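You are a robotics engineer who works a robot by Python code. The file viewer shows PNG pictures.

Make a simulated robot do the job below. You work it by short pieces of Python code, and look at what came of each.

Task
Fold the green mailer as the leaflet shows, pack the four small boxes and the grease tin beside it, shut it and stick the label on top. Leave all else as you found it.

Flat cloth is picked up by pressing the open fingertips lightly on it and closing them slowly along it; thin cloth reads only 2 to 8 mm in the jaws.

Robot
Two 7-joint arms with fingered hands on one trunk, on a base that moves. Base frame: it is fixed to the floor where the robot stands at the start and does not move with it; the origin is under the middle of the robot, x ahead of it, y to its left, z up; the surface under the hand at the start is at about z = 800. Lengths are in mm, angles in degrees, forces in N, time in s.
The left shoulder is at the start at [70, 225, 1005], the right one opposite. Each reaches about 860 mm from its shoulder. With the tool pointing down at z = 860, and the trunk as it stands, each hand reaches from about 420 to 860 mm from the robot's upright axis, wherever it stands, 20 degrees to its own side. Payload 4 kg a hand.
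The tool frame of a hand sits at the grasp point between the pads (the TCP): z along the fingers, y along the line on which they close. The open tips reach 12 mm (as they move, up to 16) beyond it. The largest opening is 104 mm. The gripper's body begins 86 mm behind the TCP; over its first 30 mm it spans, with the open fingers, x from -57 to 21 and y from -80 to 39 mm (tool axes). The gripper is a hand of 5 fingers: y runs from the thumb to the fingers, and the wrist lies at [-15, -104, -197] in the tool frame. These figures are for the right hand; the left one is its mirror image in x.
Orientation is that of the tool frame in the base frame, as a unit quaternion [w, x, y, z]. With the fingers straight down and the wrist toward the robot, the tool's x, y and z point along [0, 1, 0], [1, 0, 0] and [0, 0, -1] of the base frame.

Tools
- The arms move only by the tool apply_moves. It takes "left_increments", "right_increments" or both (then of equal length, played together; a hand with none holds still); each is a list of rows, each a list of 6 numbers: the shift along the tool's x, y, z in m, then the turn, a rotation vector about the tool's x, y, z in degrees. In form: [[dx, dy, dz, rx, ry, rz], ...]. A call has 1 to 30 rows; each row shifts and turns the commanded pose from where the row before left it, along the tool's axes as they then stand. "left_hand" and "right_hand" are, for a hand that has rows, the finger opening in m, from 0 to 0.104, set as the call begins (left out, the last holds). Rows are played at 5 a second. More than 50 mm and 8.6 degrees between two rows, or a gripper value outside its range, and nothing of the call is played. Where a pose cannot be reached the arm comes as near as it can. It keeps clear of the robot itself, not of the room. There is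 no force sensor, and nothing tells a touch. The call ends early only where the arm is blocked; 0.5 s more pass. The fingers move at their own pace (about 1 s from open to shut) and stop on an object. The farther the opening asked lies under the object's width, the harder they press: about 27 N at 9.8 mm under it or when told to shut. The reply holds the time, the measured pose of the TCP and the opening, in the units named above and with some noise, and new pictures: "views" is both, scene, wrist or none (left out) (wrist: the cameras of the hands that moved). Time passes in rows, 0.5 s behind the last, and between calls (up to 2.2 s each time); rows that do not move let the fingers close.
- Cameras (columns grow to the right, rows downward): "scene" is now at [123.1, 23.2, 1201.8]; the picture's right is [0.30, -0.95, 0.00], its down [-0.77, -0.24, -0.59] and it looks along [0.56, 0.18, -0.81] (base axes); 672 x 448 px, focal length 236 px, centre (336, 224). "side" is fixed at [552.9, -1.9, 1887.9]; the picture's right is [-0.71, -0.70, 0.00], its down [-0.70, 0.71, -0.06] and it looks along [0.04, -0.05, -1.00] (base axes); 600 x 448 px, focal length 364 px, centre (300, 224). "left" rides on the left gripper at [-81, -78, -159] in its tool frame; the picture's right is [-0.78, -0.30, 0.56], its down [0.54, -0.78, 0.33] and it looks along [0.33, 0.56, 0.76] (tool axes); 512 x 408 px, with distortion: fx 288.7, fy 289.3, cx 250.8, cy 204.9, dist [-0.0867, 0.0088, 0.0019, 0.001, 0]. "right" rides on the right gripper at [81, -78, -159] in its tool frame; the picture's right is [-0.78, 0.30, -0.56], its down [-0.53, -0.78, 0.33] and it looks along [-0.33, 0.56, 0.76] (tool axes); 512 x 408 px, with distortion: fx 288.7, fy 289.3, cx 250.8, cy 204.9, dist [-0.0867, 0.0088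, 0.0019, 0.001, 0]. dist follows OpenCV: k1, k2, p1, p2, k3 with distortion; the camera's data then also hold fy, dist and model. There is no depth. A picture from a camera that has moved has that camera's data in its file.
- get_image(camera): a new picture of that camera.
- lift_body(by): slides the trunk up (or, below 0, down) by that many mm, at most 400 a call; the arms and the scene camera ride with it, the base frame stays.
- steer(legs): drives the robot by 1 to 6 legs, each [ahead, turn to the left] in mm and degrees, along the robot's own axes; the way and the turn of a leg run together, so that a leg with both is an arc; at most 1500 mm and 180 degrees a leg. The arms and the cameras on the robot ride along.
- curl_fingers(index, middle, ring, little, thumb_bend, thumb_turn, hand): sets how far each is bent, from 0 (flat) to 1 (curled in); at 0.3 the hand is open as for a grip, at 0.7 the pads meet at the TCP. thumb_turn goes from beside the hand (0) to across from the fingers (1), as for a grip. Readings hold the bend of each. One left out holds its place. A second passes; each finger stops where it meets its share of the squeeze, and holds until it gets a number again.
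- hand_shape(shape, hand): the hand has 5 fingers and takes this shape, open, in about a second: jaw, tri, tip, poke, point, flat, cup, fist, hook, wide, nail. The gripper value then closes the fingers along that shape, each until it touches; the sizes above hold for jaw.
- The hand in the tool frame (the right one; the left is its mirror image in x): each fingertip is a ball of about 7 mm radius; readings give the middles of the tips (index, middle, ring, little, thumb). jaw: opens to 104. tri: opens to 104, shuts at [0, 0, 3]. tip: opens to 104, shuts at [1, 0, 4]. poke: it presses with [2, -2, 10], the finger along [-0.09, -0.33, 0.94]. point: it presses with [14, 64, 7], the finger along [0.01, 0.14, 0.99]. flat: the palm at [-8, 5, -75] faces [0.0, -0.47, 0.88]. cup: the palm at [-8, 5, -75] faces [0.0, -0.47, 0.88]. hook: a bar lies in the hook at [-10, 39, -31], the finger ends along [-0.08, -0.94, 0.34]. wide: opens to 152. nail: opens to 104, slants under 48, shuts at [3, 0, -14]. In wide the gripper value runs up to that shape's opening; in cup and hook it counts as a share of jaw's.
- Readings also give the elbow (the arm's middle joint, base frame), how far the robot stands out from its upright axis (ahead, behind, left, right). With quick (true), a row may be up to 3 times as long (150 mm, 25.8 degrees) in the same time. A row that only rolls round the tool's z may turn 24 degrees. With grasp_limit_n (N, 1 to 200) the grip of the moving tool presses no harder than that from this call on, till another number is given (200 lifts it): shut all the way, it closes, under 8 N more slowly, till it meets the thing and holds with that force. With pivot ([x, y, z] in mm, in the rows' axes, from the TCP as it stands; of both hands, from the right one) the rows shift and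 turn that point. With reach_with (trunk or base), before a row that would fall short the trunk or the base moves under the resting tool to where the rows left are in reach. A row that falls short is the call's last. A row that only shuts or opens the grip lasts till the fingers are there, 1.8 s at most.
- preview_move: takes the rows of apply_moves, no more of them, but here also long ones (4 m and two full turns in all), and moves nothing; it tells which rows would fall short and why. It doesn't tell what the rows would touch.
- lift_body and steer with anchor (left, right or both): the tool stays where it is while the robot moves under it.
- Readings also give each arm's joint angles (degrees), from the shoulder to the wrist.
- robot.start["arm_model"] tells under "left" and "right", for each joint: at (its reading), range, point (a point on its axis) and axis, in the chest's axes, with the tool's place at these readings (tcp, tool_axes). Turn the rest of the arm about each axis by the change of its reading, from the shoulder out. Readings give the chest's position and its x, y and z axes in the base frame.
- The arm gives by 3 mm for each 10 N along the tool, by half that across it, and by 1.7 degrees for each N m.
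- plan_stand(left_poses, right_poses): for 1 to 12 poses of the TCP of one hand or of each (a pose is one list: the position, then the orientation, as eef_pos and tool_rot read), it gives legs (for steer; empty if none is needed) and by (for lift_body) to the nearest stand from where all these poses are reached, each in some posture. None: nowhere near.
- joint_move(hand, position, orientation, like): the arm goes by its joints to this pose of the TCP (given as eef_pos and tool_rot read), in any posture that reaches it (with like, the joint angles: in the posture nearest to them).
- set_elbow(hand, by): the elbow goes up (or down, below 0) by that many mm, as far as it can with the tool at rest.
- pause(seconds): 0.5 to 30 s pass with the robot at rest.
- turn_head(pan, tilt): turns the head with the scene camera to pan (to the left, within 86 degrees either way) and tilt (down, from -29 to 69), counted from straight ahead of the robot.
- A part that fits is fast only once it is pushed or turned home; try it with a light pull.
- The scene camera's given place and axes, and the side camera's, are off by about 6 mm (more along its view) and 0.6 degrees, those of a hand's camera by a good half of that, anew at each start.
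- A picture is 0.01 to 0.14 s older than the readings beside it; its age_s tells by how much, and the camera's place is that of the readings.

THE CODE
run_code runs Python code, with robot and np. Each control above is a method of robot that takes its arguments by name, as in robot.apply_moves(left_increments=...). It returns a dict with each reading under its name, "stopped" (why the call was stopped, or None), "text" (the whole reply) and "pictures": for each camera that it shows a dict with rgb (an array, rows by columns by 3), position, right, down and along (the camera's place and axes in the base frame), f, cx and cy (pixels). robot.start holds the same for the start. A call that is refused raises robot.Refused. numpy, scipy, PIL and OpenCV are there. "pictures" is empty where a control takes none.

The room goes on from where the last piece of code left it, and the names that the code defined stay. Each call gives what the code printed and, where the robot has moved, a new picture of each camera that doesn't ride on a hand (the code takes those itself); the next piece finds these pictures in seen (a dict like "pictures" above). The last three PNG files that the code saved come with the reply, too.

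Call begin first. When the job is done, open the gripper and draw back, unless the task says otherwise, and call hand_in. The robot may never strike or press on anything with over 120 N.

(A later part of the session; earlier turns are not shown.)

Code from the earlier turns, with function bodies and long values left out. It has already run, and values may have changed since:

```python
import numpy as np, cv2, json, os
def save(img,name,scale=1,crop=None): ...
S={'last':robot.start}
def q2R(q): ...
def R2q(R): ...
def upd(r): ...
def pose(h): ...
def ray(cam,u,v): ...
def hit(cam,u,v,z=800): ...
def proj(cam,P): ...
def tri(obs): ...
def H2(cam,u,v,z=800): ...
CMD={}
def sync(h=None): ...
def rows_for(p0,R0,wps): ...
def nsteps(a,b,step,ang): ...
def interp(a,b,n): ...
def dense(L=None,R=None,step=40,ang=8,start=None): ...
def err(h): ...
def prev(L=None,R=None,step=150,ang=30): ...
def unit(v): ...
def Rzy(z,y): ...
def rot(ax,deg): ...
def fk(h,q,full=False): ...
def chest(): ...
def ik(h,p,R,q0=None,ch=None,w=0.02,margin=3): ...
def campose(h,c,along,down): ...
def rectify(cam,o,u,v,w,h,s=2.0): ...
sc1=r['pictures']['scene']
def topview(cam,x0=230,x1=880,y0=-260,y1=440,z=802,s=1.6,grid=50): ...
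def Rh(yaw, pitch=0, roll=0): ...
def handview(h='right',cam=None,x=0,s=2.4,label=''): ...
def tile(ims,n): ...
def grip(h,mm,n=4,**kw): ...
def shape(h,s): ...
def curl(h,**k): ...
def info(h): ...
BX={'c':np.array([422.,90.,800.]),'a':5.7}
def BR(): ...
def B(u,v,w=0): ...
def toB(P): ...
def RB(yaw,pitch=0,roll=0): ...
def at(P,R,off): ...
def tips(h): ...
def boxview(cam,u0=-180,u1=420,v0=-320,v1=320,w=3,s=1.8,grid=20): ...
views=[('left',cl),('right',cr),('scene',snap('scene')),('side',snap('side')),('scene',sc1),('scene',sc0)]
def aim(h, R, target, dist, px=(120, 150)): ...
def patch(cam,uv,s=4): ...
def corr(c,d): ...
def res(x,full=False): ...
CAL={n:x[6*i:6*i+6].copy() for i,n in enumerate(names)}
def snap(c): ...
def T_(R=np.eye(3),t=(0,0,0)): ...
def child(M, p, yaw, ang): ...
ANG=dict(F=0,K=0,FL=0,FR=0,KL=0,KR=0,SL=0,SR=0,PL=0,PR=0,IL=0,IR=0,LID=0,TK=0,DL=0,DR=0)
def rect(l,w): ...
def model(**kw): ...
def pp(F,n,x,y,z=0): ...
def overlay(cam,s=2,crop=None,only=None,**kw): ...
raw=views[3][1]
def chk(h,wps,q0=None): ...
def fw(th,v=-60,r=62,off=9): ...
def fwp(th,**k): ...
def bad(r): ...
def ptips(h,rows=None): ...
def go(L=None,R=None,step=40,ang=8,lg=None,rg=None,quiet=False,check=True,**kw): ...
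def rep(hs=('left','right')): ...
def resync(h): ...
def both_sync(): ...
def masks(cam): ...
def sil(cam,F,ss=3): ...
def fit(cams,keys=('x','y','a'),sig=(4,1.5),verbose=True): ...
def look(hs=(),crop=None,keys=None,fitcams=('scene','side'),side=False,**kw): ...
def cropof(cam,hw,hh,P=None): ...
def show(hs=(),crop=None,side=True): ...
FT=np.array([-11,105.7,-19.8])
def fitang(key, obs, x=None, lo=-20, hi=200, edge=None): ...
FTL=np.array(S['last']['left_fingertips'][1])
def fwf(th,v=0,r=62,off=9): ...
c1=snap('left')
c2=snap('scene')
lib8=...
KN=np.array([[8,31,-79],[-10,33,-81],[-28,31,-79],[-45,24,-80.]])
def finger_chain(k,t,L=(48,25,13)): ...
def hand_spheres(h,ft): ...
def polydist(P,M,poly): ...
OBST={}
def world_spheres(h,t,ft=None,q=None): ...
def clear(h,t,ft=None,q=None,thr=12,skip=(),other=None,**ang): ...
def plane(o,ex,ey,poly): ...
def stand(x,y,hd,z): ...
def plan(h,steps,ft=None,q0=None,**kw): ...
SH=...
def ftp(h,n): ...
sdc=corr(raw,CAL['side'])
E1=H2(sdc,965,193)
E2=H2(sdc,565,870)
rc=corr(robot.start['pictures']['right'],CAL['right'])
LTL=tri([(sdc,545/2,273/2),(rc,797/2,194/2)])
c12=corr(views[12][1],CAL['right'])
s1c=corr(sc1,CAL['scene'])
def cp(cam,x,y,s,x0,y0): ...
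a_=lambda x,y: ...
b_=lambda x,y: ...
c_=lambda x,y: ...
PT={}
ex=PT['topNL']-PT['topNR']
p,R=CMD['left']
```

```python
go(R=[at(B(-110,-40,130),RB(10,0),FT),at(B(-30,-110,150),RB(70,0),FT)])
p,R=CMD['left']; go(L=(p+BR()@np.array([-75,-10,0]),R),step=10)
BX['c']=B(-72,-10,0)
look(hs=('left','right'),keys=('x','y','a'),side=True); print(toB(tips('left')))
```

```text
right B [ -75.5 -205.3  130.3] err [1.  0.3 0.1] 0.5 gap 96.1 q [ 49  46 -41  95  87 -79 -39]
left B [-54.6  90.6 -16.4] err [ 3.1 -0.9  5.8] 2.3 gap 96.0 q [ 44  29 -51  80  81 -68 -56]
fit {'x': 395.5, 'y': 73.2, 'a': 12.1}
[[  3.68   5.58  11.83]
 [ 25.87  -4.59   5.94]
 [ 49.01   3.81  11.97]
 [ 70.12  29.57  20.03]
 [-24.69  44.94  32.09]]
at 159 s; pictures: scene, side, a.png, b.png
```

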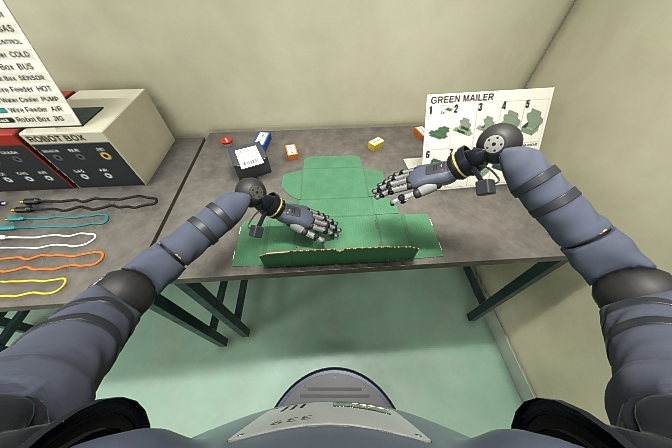

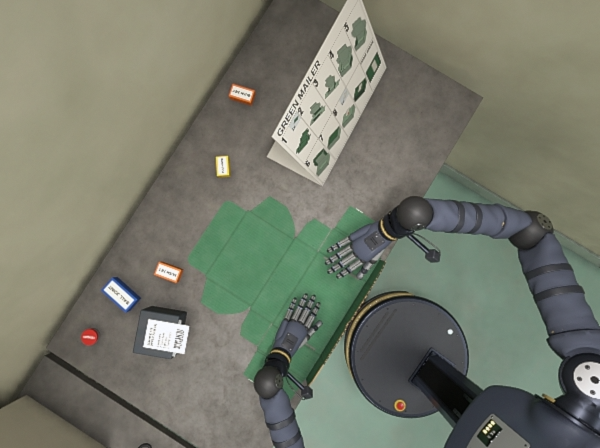

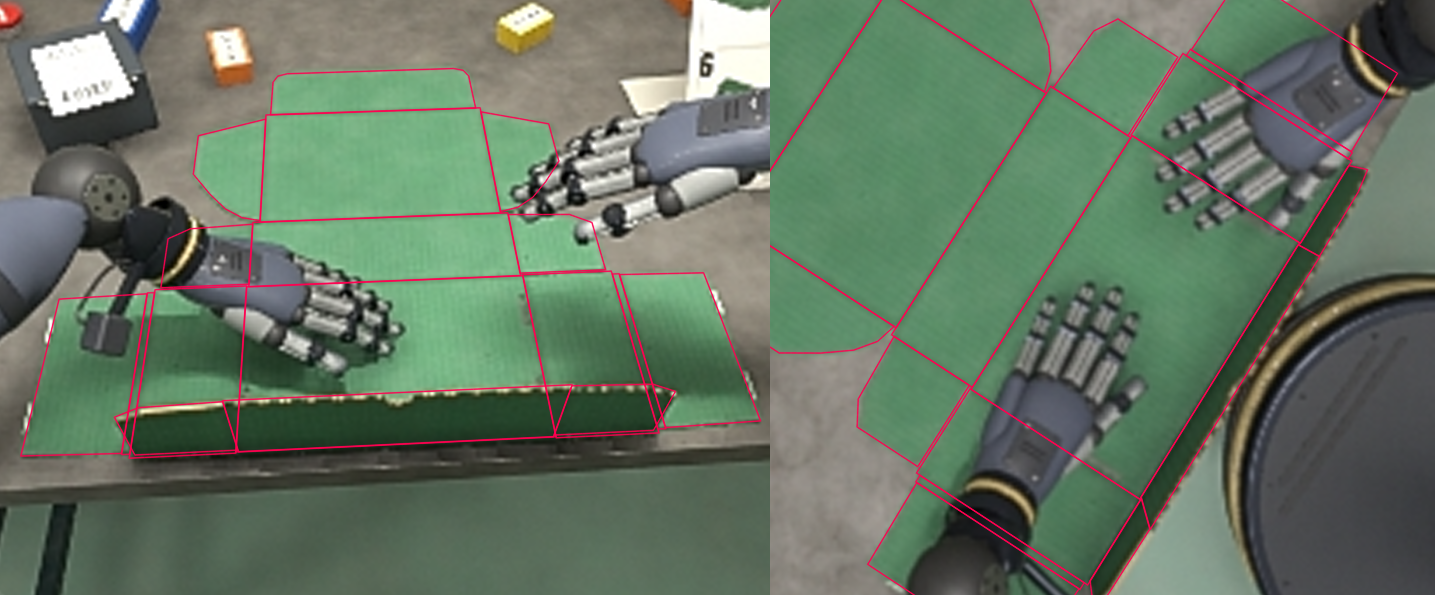

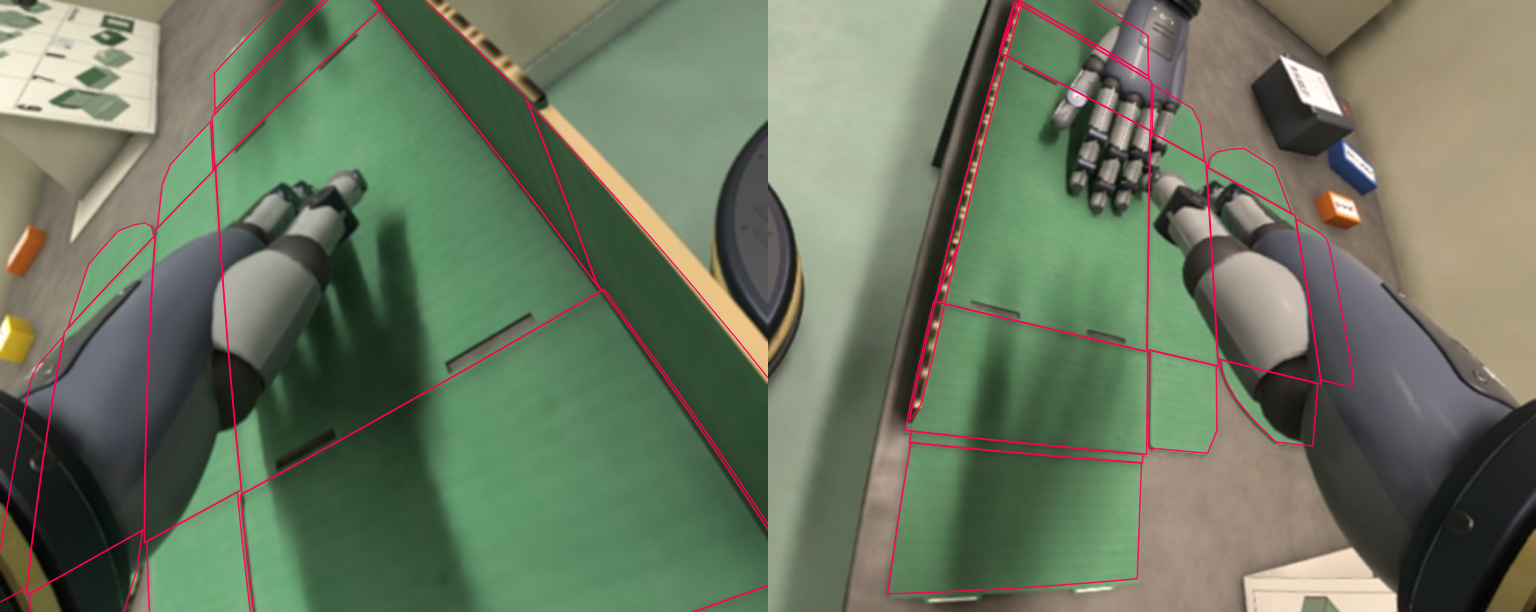

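```python
def Rs(sg,s,th=0):
    # palm-up scoop from side sg (+1 left): z slopes s below horizontal, then rolled th with the lid
    c_,s_=np.cos(np.radians(s)),np.sin(np.radians(s))
    return BR()@rot([0,1,0],-th)@Rzy([0,-sg*c_,-s_],[0,sg*s_,-c_])
def kp(th,r,v,off=9):
    t=np.radians(th); return B(84.5+r*np.cos(t)+off*np.sin(t),v,1+r*np.sin(t)-off*np.cos(t))
ML=ftp('left','jaw104')[1]
c=B(-415,0,0); S['ch']=stand(c[0],c[1],12,1150); print(c)
steps=[(at(B(265,215,60),Rs(1,45),ML),{}),(at(B(265,210,9),Rs(1,45),ML),{}),(at(B(265,170,9),Rs(1,45),ML),dict(K=3,DL=3)),(at(B(262,135,12),Rs(1,25),ML),dict(K=5,DL=12)),(at(kp(12,175,112),Rs(1,10,10),ML),dict(K=10,LID=5,DL=10))]
steps+=[(at(kp(t,r,110),Rs(1,5,t-5),ML),dict(K=t-5,LID=10,DL=5)) for t,r in ((30,170),(50,160),(70,155),(95,150))]
plan('left',steps,ftp('left','jaw104'),q0=[60,30,-20,60,0,-90,-100])
print()
steps=[(at(B(-15,0,9),RB(90,p),FT),dict(K=k,LID=l)) for p,k,l in ((0,95,10),(0,135,10),(15,135,10),(25,135,10),(25,140,10))]
plan('right',steps,SH['flat'])
print()
steps=[(at(kp(t,95,70),Rs(1,-20,th),FTL),dict(K=t,LID=l)) for t,th,l in ((55,70,0),(75,80,3),(95,95,5),(115,115,5),(135,130,5))]
plan('left',steps,ftp('left','flat'),q0=[60,30,-20,60,60,-60,-100])
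S['ch']=None
```

```text
[-10.3  -13.57 800.  ]
[275 177 104] [ 114   28 -144   95   68  -30 -169] IK35 prTop:indexM+2,indexT+2
[275 172  53] [ 107   27 -144   91   65  -27 -169] IK32 table:middleT+1,indexT+3,ringT+4 prTop:indexP-7,palm+4,middleP+8
[275 132  53] [ 108   21 -144   89   69  -27 -169] IK31 DL:ringT-8,indexT-8,middleT-8 table:middleT+1,indexT+3,ringT+4 prTop:palm+11
[272 114  67] [ 105   27 -144   88   66   -6 -169] IK29 LID:middleT+9,indexT+10,ringT+12 DL:middleM-9,ringM-9,middleT-8 table:middleT+4,indexT+6,ringT+6
[258 106  88] [  99   23 -144   57    6   48 -113]  LID:middleT-1,ringT+0,middleM+0 DL:ringP-9,indexP-9,middleM-9
[221 109 136] [ 105   37 -137   79    4   31 -127]  LID:ringT-3,middleT-2,middleM-1 DL:indexP-9,ringP-9,littleP-9
[160 109 167] [ 103   54 -127  103   -5   10 -142]  LID:ringT-4,middleT-3,middleM-2 DL:littleP-9,indexP-9,littleM-9
[ 97 109 178] [  75   68  -99  119  -25   -3 -152]  LID:ringT-4,middleT-3,middleM-2 DL:indexP-9,ringP-9,littleP-9
[ 22 109 162] [  67   72 -108  126  -91  -31 -118]  LID:ringT-4,middleT-4,middleM-2 DL:ringP-9,indexP-9,ringM-9

[ -26 -106  -11] [ 32  45 -50 116  76 -69 -39]  floor:middleT+0,indexT+3,ringT+3 F:thumbT+10 table:middleT+1,indexT+5,ringT+5
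[ -26 -106  -11] [ 32  45 -50 116  76 -69 -39]  floor:middleT+0,indexT+3,ringT+3 F:thumbT+10 K:littleP-5,littleM-3,palm+1 LID:palm-14,littleP-9 DR:palm-16,cuff-9,thumbP-8 table:middleT+1,indexT+5,ringT+5
[-26 -97 -37] [ 21  46 -44 109  89 -58 -58]  floor:middleT+0,indexT+1,ringT+1 F:thumbT+10 K:palm-1,littleP+5,littleM+5 FR:cam+12 KR:palm+0,cuff+10 LID:palm-2,littleP+5,littleM+9 DR:cuff-21,palm-9,boom+6 table:middleT+1,indexT+3,ringT+3
[-26 -87 -54] [ 15  43 -39 103 100 -57 -73]  floor:indexT-1,littleT-1,middleT+0 F:thumbT+9 K:littleP+11,littleM+12 FR:cam+4,boom+12 KR:cuff+9 SR:thumbP+1,cuff+4,thumbM+7 PR:cuff+10 DR:cuff+11 table:indexT+1,littleT+1,middleT+1
[-26 -87 -54] [ 15  43 -39 103 100 -57 -73]  floor:indexT-1,littleT-1,middleT+0 F:thumbT+9 K:littleP+6,littleM+6,palm+7 FR:cam+4,boom+12 KR:cuff+4,palm+6 SR:thumbP+1,cuff+4,thumbM+7 PR:cuff+10 LID:palm+10 DR:cuff+4,palm+10 table:indexT+1,littleT+1,middleT+1

[ 50  88 120] [ 14  42 -26 101 122 -48  30]  K:littleM-9,ringM-9,littleT-8 KL:littleP-6,littleM-5,ringP+8 LID:middleT-8,middleM-7,indexT-3 DL:middleP+6,middleM+7,indexP+10
[ 15  88 119] [  6  42 -21 107 123 -47  18]  K:ringT-8,ringM-6,littleM-1 KL:littleP+2,littleM+2,ringP+11 LID:middleT-8,indexT-8,middleM-7 DL:indexP+6,middleP+6,indexM+6
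[-22  88  98] [ -4  37 -15 108 124 -50  -2]  K:ringT-8,ringM-4,littleM+3 KL:littleP+6,littleM+6 LID:indexM-9,indexT-8,middleT-8 DL:indexP+3,indexM+3,middleP+6
[-49  88  56] [ -9  29 -10 103 126 -60 -31]  K:ringT-8,ringM-4,littleM+3 FL:cuff+9 KL:littleP+6,littleM+6 SL:palm+7,cuff+7 PL:cuff+5,palm+6 IL:wrist-17,forearm-15,cuff-1 LID:indexM-9,indexT-8,middleT-8 DL:indexP+3,indexM+3,middleP+6 table:wrist-18,forearm-16,cuff+1
[-65  88  14] [-10  23  -8  95 126 -70 -52]  K:ringT-8,ringM-3,middleT+6 FL:cuff-1,palm+5,thumbP+5 KL:littleP+9,littleM+9 SL:cuff-18,palm-16,littleP+1 PL:cuff-25,palm-15,thumbP+10 IL:cuff-33,wrist-26,forearm-23 LID:indexM-9,middleT-8,middleM-8 DL:indexP+1,indexM+2,middleP+5 table:forearm-38,cuff-35,wrist-32
at 159 s; pictures: none, as the robot has not moved
```

```python
SH['thumbscoop']=np.array([[12.5,96.0,-23.5],[-10.9,105.7,-19.8],[-32.8,97.8,-23.5],[-55,74,-34],[0,-8,3]])
SH['index']=np.array([[12.0,97.4,-25.1],[-10.1,-6.8,-57.6],[-25.5,-8.1,-63.2],[-35.4,-8.9,-67.6],[10.1,32.0,-28.1]])
SH['nail60']=np.array([[-0.1,37.6,-4.8],[-9.2,-3.9,-48.2],[-25.1,-7.3,-55.0],[-36.3,-8.0,-61.9],[1.5,-38.2,-5.7]])
SH['nail45']=np.array([[1.2,28.6,-14.2],[-8.9,-4.4,-46.7],[-25.1,-7.3,-55.0],[-35.6,-8.1,-61.9],[1.1,-30.0,-15.1]])
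def RK(th,R): return BR()@rot([0,1,0],-th)@BR().T@R
c=B(-450,10,0); S['ch']=stand(c[0],c[1],12,1170); print(c)
TS=np.array([0,-8,3.])
steps=[(at(B(240,205,13),RB(-80,15),ftp('left','nail60')[4]),{})]
plan('left',steps,ftp('left','nail60'),q0=[60,30,-20,60,80,-80,-60])
steps=[(at(B(205,190,10),RB(-60,25),TS),dict(DL=20)),(at(B(230,150,10),RB(-60,25),TS),dict(K=5,DL=20))]
steps+=[(at(kp(t,r,142),RK(th,RB(-65,28)),TS),dict(K=t-8,LID=10,DL=13)) for t,r,th in ((30,150,15),(50,150,30),(70,150,48),(90,150,65),(108,150,80))]
plan('left',steps,ftp('left','thumbscoop'),q0=[60,30,-20,60,80,-80,-60])
IL=ftp('left','index')[0]
def minclear(h,t,ft,excl=(),skip=(),**ang):
    W,r,names=world_spheres(h,t,ft); m=~np.isin(names,excl); F=dict(model(**ang)); F.update(OBST)
    return min((polydist(W[m],M,poly)-r[m]-1).min() for n,(M,poly) in F.items() if n not in skip)
for th in (45,55,70,90,110,135):
    best=[]
    for yaw in (-85,-95,-105):
      for pit in (5,15,25,35):
        for rol in (-20,0,20,40):
            t=at(kp(th,100,90,10),RK(rol,RB(yaw,pit)),IL); best.append((round(minclear('left',t,ftp('left','index'),('indexT','indexM'),K=th,LID=2),1),yaw,pit,rol))
    print(th,sorted(best)[::-1][:7])
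S['ch']=None
```

```text
[-46.62 -11.11 800.  ]
[248 167  17] [ 70  10 -35   7  91 -76 -99] IK3 DL:thumbT+11 table:thumbT+5
[208 185  16] [ 37  23 -17  63  83 -64 -67]  table:thumbT+2,thumbM+12
[233 145  16] [ 42  17 -19  56  81 -61 -68]  DL:thumbM-9,thumbT-3 table:thumbT+2,thumbM+12
[220 137  75] [ 36  19 -15  71  85 -61 -77]  DL:thumbT-9,thumbM-7
[187 137 117] [ 26  21 -10  88  86 -56 -84]  DL:thumbT-9,thumbM-6
[141 137 145] [  14   19   -3  102   91  -52 -101]  DL:thumbT-9,thumbM-6
[ 89 137 156] [   2   13    4  110  100  -54 -126]  DL:thumbT-9,thumbM-6
[ 41 137 150] [  -6    6    9  111  110  -63 -150]  FL:cam+3 IL:cam+4 DL:thumbT-9,thumbM-6 table:cam+3
45 [(np.float64(2.0), -105, 15, -20), (np.float64(-0.0), -105, 5, -20), (np.float64(-0.5), -105, 25, 0), (np.float64(-2.7), -95, 35, 20), (np.float64(-3.8), -85, 35, -20), (np.float64(-4.9), -105, 35, 40), (np.float64(-5.1), -85, 35, 0)]
55 [(np.float64(6.8), -105, 15, -20), (np.float64(4.6), -105, 5, -20), (np.float64(3.1), -105, 25, 0), (np.float64(2.9), -95, 25, -20), (np.float64(2.5), -105, 35, 20), (np.float64(1.6), -95, 35, 0), (np.float64(1.3), -95, 15, -20)]
70 [(np.float64(12.0), -105, 15, -20), (np.float64(11.2), -105, 5, -20), (np.float64(7.4), -105, 25, 0), (np.float64(6.5), -95, 15, -20), (np.float64(6.3), -95, 5, -20), (np.float64(5.9), -105, 35, 20), (np.float64(4.9), -105, 15, 0)]
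90 [(np.float64(18.9), -105, 5, -20), (np.float64(13.7), -105, 15, -20), (np.float64(12.8), -105, 35, 0), (np.float64(12.5), -105, 25, 0), (np.float64(12.0), -105, 15, 0), (np.float64(11.2), -105, 5, 0), (np.float64(9.8), -105, 35, 20)]
110 [(np.float64(18.9), -105, 5, 0), (np.float64(15.1), -105, 5, -20), (np.float64(13.7), -105, 15, 0), (np.float64(12.8), -105, 35, 20), (np.float64(12.5), -105, 25, 20), (np.float64(12.0), -105, 15, 20), (np.float64(11.2), -105, 5, 20)]
135 [(np.float64(19.0), -105, 5, 20), (np.float64(13.6), -105, 25, 40), (np.float64(13.6), -105, 15, 40), (np.float64(13.5), -105, 5, 0), (np.float64(13.3), -105, 35, 40), (np.float64(13.3), -105, 5, 40), (np.float64(11.8), -105, 15, 20)]
at 159 s; pictures: none, as the robot has not moved
```

```python
go(L=at(B(25,0,30),RB(-90,0),FTL),step=15); go(L=at(B(25,130,150),RB(-80,0),FTL))
go(R=at(B(0,-100,150),RB(80,0),FT))
r=upd(robot.steer(legs=[[105,0],[0,3.3]])); upd(robot.lift_body(by=-25)); print(both_sync(),S['last']['robot x, y, heading'],S['last']['chest position'])
upd(robot.turn_head(pan=-3,tilt=52))
look(keys=('x','y','a'),side=True)
def hold(h,u,v,yaw,pitch=0,press=13,above=50):
    ft=FT if h=='right' else FTL; k=h[0].upper()
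    go(**{k:at(B(u,v,9+above),RB(yaw,pitch),ft)},quiet=True)
    go(**{k:[at(B(u,v,14),RB(yaw,pitch),ft)]},step=20,quiet=True)
    go(**{k:[at(B(u,v,9-press),RB(yaw,pitch),ft)]},step=6)
go(R=at(B(15,10,120),RB(90,5),FT)); hold('right',15,10,90,5)
print(toB(tips('right')))
shape('left','nail'); grip('left',60,5); info('left')
```

```text
left B [ 13.6 104.9   9.8] err [-0.7 -1.6 -1. ] 0.1 gap 96.0 q [ 46  30 -51  83  80 -72 -53]
left B [ -7.4 233.7 130.8] err [-3.4  0.7  0. ] 0.3 gap 96.0 q [ 47  52 -40  99  92 -79 -43]
right B [ -30.  -203.2  130.2] err [-0.8 -1.   0. ] 0.3 gap 96.1 q [ 48  48 -40  96  92 -84 -48]
(array([ 0.63,  0.1 , -0.11]), array([ 0.13, -0.29, -0.  ])) [-24.3, 18.8, 12.3] [-28.6, 16.5, 1160.8]
fit {'x': 390.7, 'y': 77.0, 'a': 11.6}
right B [  4.2 -93.1  91.1] err [0.2 0.5 0. ] 0.3 gap 96.1 q [ 40  47 -42 115  89 -76 -39]
right B [  6.2 -90.9 -27.1] err [2.2 2.7 5.8] 1.5 gap 0.0 q [ 28  44 -46 105  84 -65 -53]
[[ -5.25   3.22   9.65]
 [ 17.52  15.69   8.91]
 [ 39.16   4.74   9.76]
 [ 61.58 -20.98  17.5 ]
 [-34.37 -39.86  25.12]]
nail 60.4 [0.51, 0.93, 0.95, 0.96, 0.38, 1.0] [[-0.6, 37.7, -5.8], [8.4, -3.8, -46.6], [24.9, -7.5, -54.8], [36.1, -8.2, -62.1], [0.0, -37.8, -5.7]]
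at 175 s; pictures: scene, side, a.png
```

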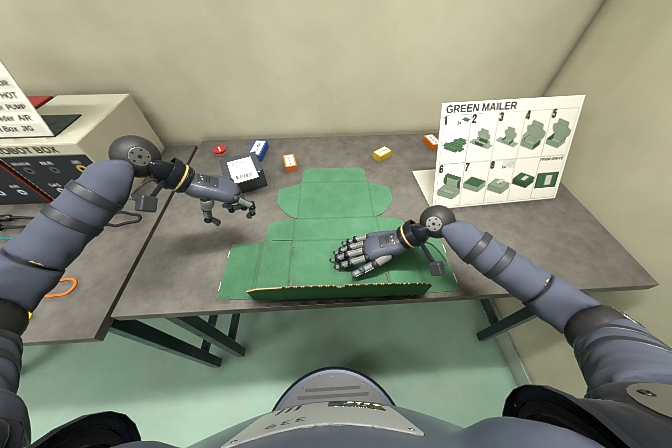

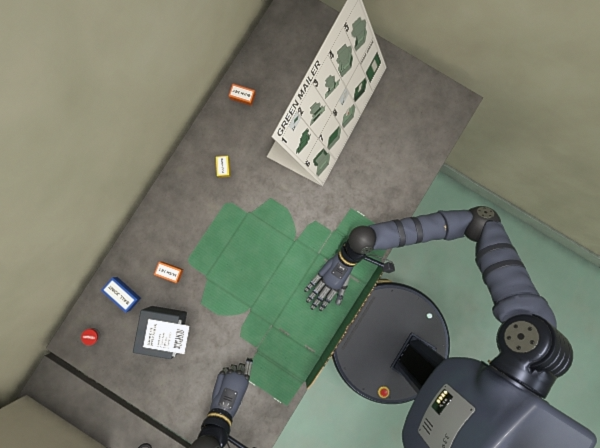

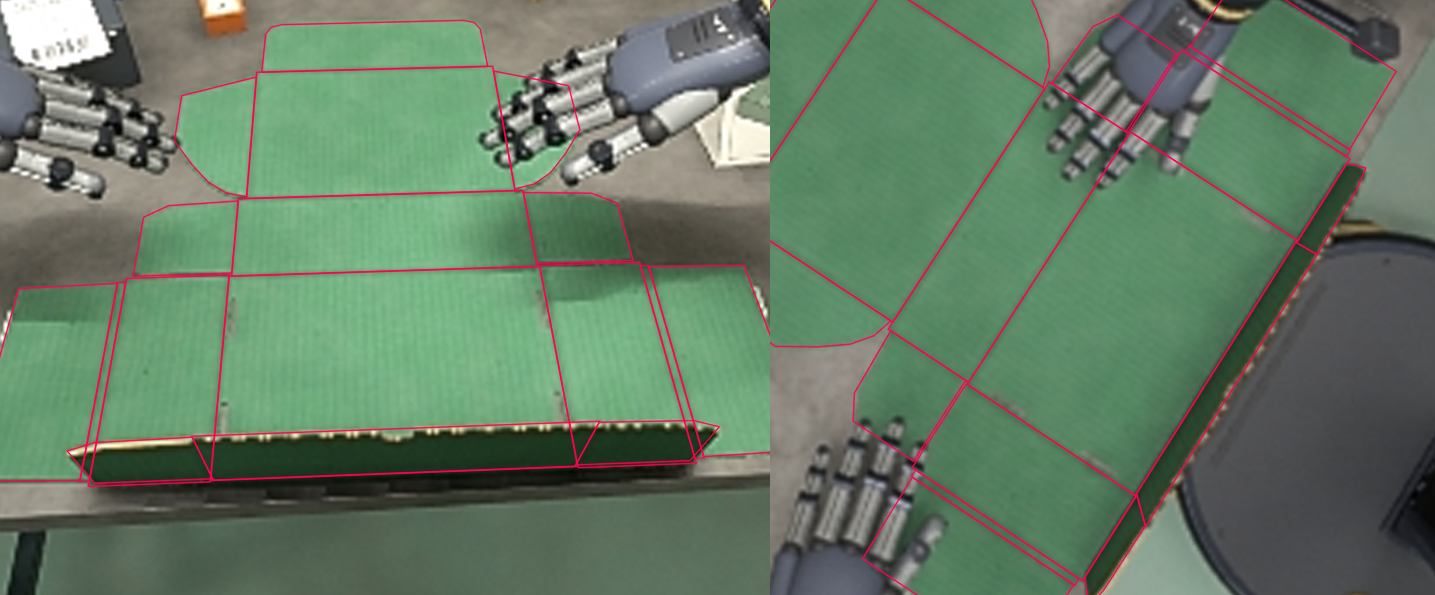

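```python
TN=np.array([0,-37.8,-5.7]); Rn=RB(-58,18)
go(L=[at(B(150,230,120),Rn,TN),at(B(213,195,50),Rn,TN)])
go(L=at(B(213,195,18),Rn,TN),step=15,quiet=True)
for w in (15,13,11,9,8):
    go(L=at(B(213,195,w),Rn,TN),quiet=True); print(w,(err('left')[0]@BR()).round(1),err('left')[1],toB(tips('left'))[[0,4]].round(1).tolist(),S['last']['left_finger_gap'])
look(hs=('left','right'),side=True)
save(S['im']['left']['rgb'],'c.png',5,(200,220,380,380))
```

```text
left B [232.1 160.9  58.3] err [-0.9 -2.1  2. ] 0.3 gap 60.4 q [ 48  30 -40  73  84 -56 -44]
15 [-0.4 -0.2  2.1] 0.1 [[250.0, 133.6, 40.6], [212.7, 194.9, 17.1]] 60.4
13 [-0.8 -1.7  0.7] 0.1 [[249.6, 132.1, 37.2], [212.2, 193.3, 13.7]] 60.4
11 [-1.2 -0.8  0.2] 0.1 [[249.3, 133.0, 34.7], [211.9, 194.2, 11.2]] 60.4
9 [-1.5 -0.9  1. ] 0.2 [[249.0, 132.9, 33.5], [211.6, 194.1, 10.0]] 60.4
8 [-1.7 -0.3  0.7] 0.2 [[248.8, 133.5, 32.2], [211.4, 194.7, 8.7]] 60.4
at 181 s; pictures: scene, side, a.png, b.png, c.png
```

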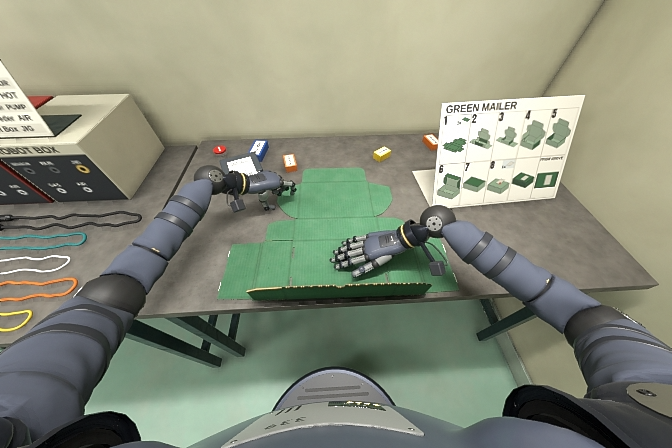

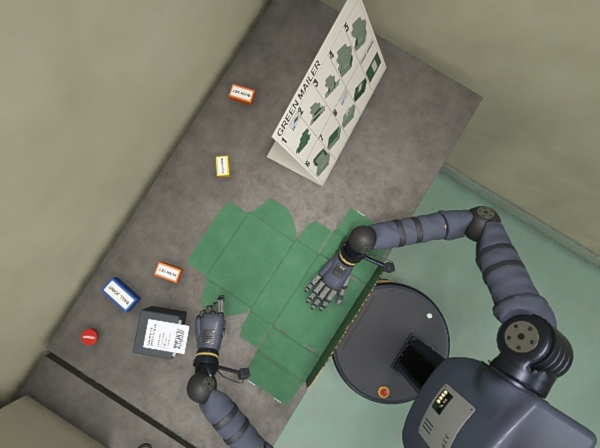

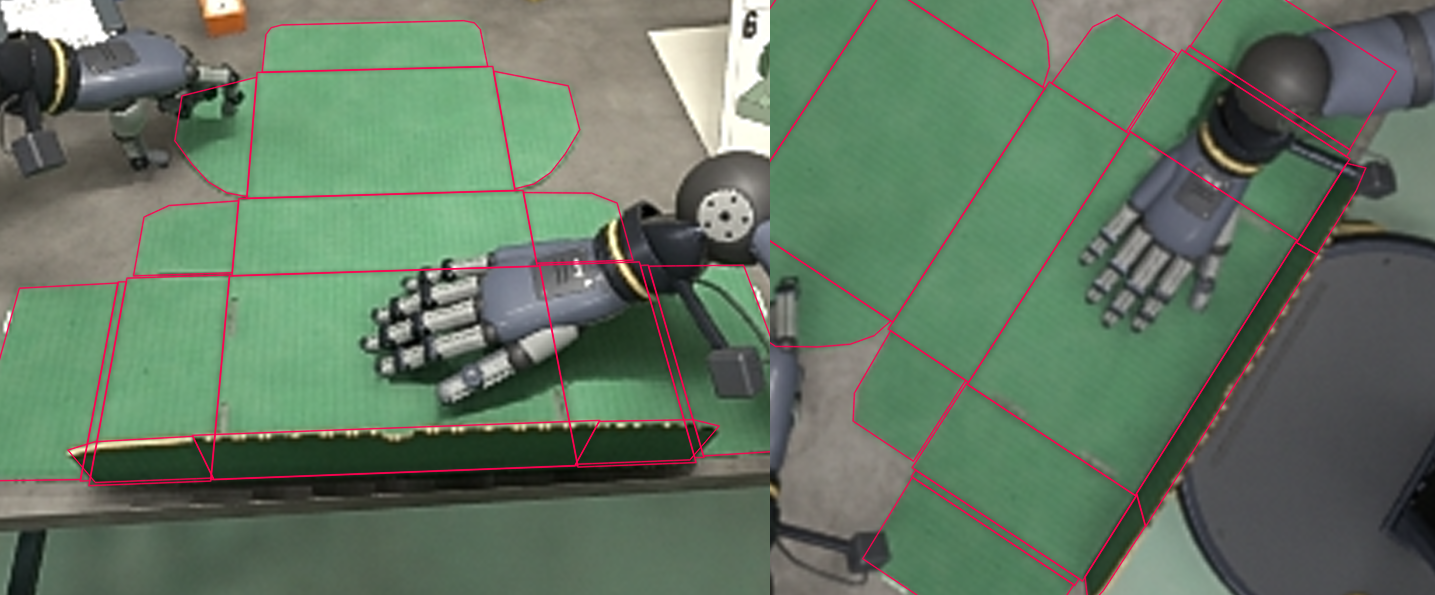

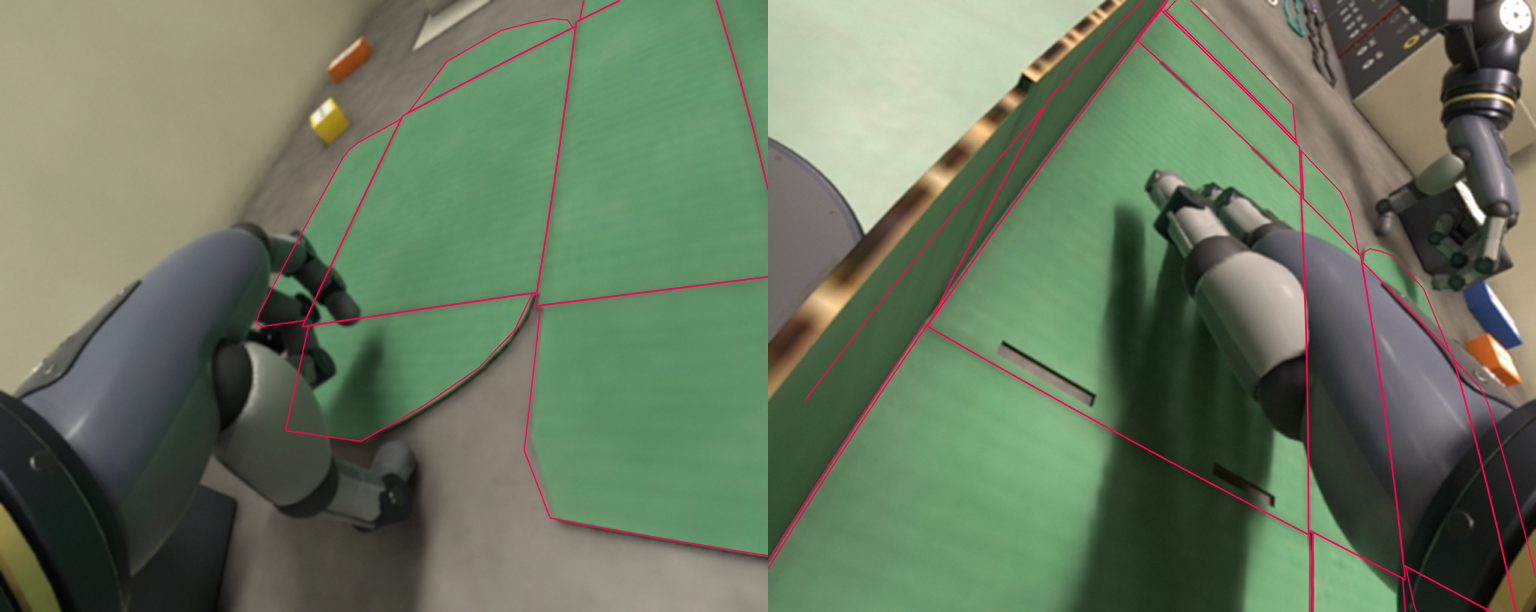

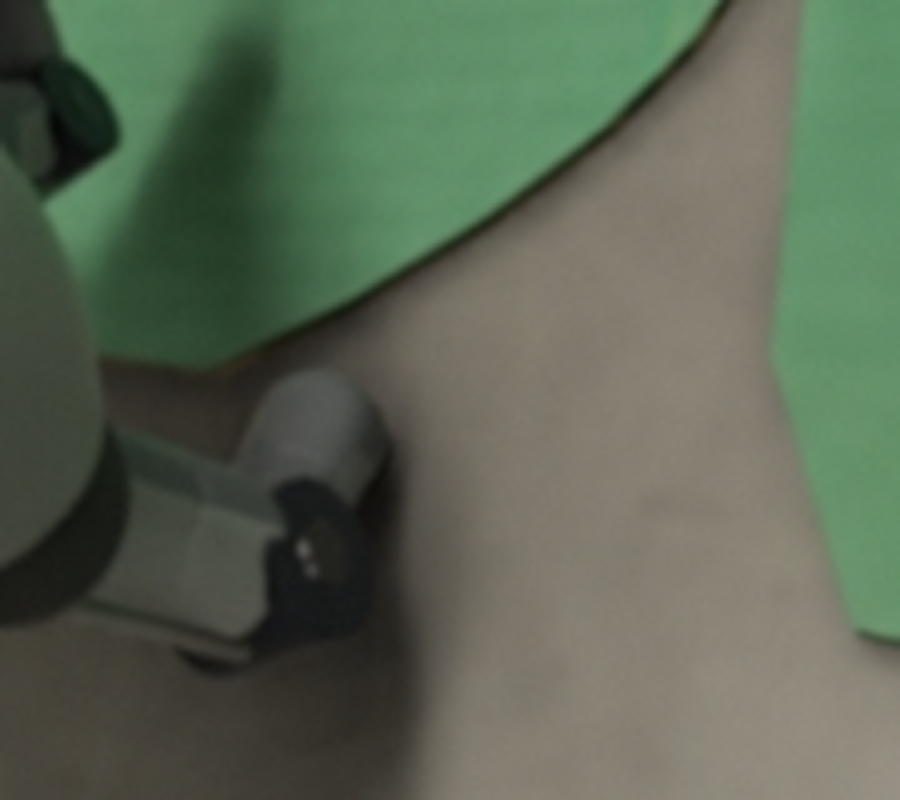

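```python
def st(h,*a): print(*a,(err(h)[0]@BR()).round(1),err(h)[1],toB(tips(h))[[0,4]].round(1).tolist(),S['last'][h+'_fingertips'][4])
for w in (6.5,5):
    go(L=at(B(213,195,w),Rn,TN),quiet=True); st('left',w)
dv=np.array([0.535,-0.845]); ims=[]
for d in (8,12,16,20):
    u,v=np.array([213,195])+dv*d
    go(L=at(B(u,v,5.5),Rn,TN),step=3,quiet=True); st('left',d); ims.append(overlay(snap('left'),3,(190,190,380,380),only=('DL',)))
save(tile(ims,2),'c.png')
look(hs=('left','right'),side=True)
```

```text
6.5 [ 0.1 -0.4  0.8] 0.2 [[250.5, 133.4, 30.8], [212.6, 194.5, 8.5]] [-0.5, -37.6, -6.9]
5 [ 0.  -0.6  2.8] 0.2 [[250.5, 133.2, 31.3], [212.5, 194.6, 7.9]] [-0.4, -38.2, -5.9]
8 [-0.1  0.   2.8] 0.4 [[254.7, 127.1, 31.8], [216.5, 188.4, 8.4]] [-0.4, -38.2, -5.9]
12 [-0.3  0.4  1.7] 0.2 [[256.6, 124.0, 30.7], [218.5, 185.4, 7.3]] [-0.4, -38.2, -5.9]
16 [0.4 1.5 3.6] 0.3 [[259.5, 121.8, 32.5], [221.4, 183.1, 9.2]] [-0.4, -38.2, -5.9]
20 [-1.1  2.2  3.2] 0.2 [[260.1, 119.1, 32.1], [221.8, 180.9, 8.7]] [-0.3, -38.7, -5.9]
at 186 s; pictures: scene, side, c.png, a.png, b.png
```

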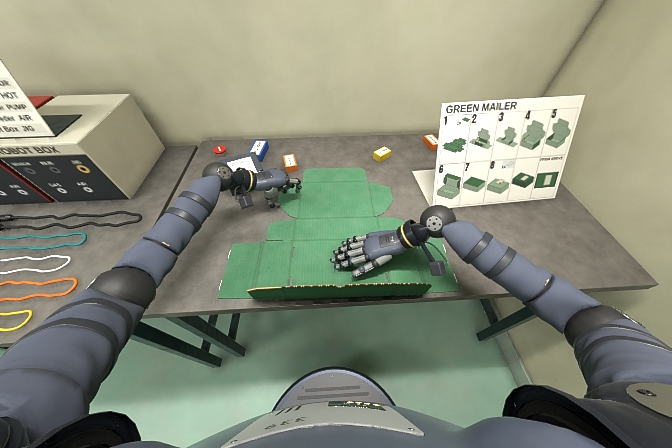

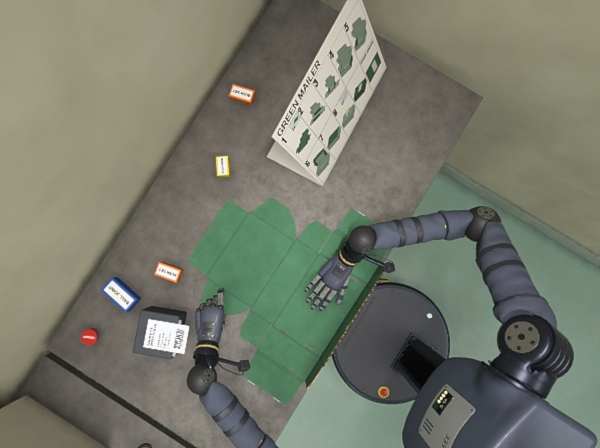

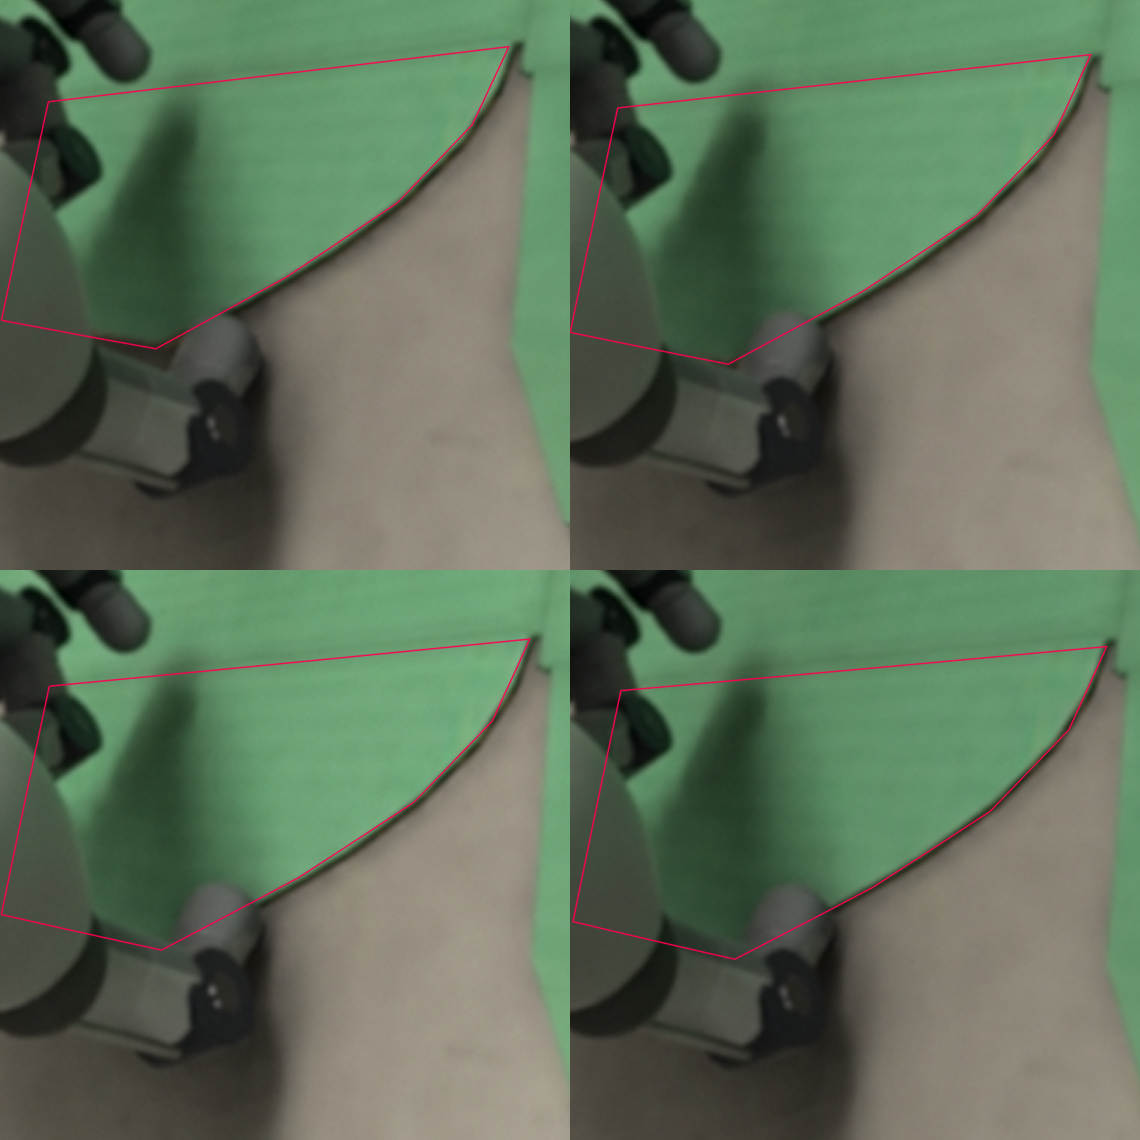

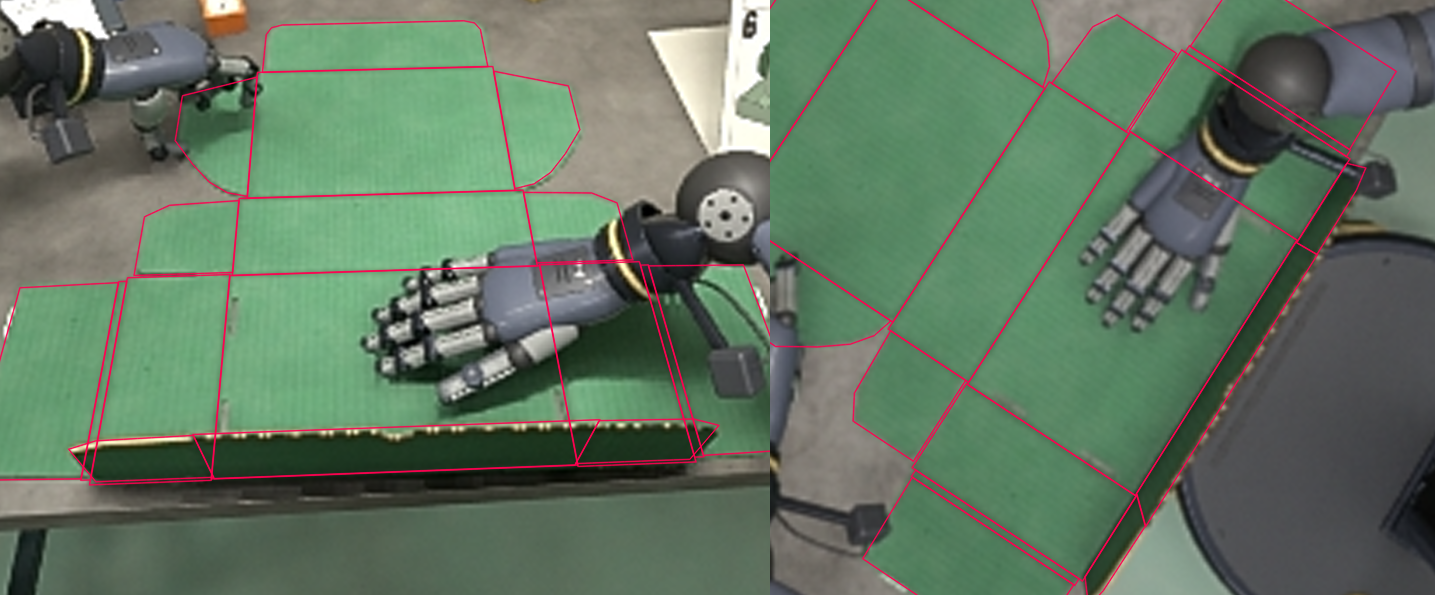

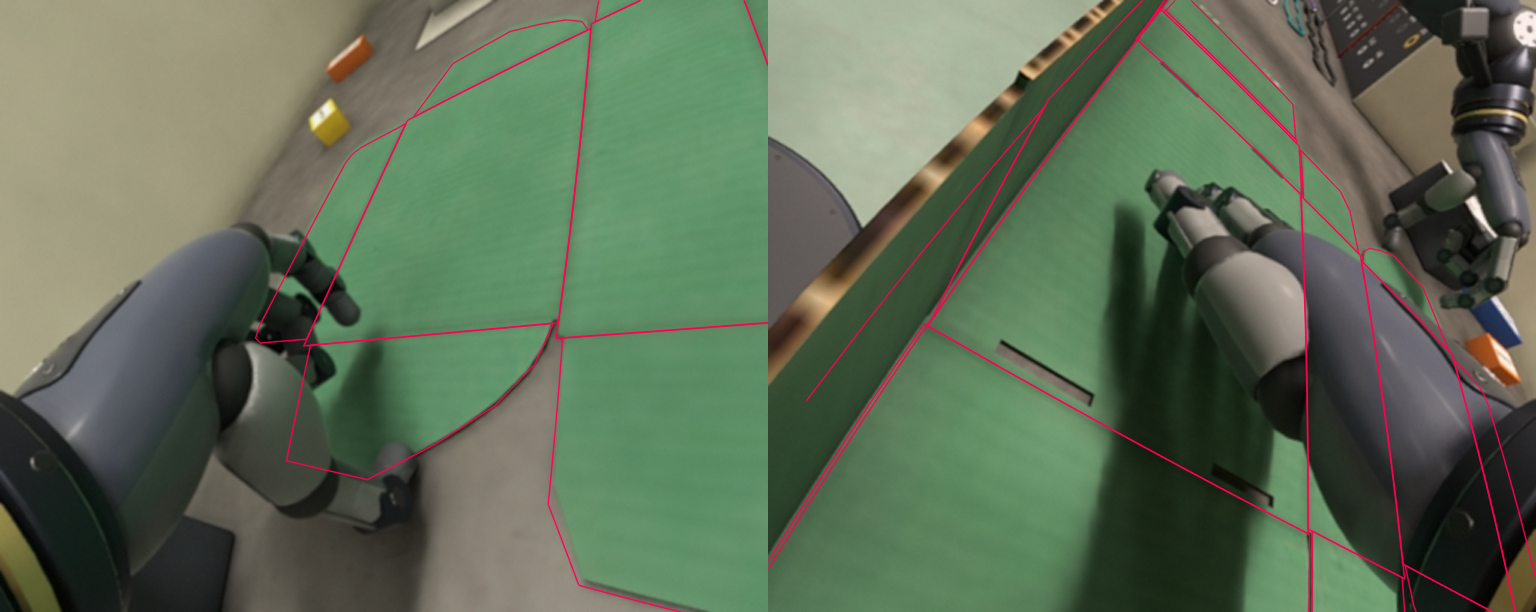

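```python
ims=[]
for d,w in ((21,12),(23,22),(26,34)):
    u,v=np.array([213,195])+dv*d
    go(L=at(B(u,v,w),Rn,TN),step=4,quiet=True); st('left',d); ims.append(overlay(snap('left'),3,(190,190,380,380),only=('DL',)))
save(tile(ims,3),'c.png')
look(hs=('left','right'),side=True)
```

```text
21 [-0.6  1.1 -2.3] 0.2 [[261.0, 117.2, 33.2], [223.1, 179.6, 9.2]] [0.1, -39.2, -5.7]
23 [-1.1 -0.8  0.6] 0.3 [[261.6, 113.6, 46.2], [223.9, 175.0, 23.0]] [-0.2, -38.0, -6.3]
26 [-0.4 -1.6 -0.8] 0.3 [[264.0, 110.3, 56.8], [226.3, 171.7, 33.6]] [-0.2, -38.0, -6.3]
at 189 s; pictures: scene, side, c.png, a.png, b.png
```

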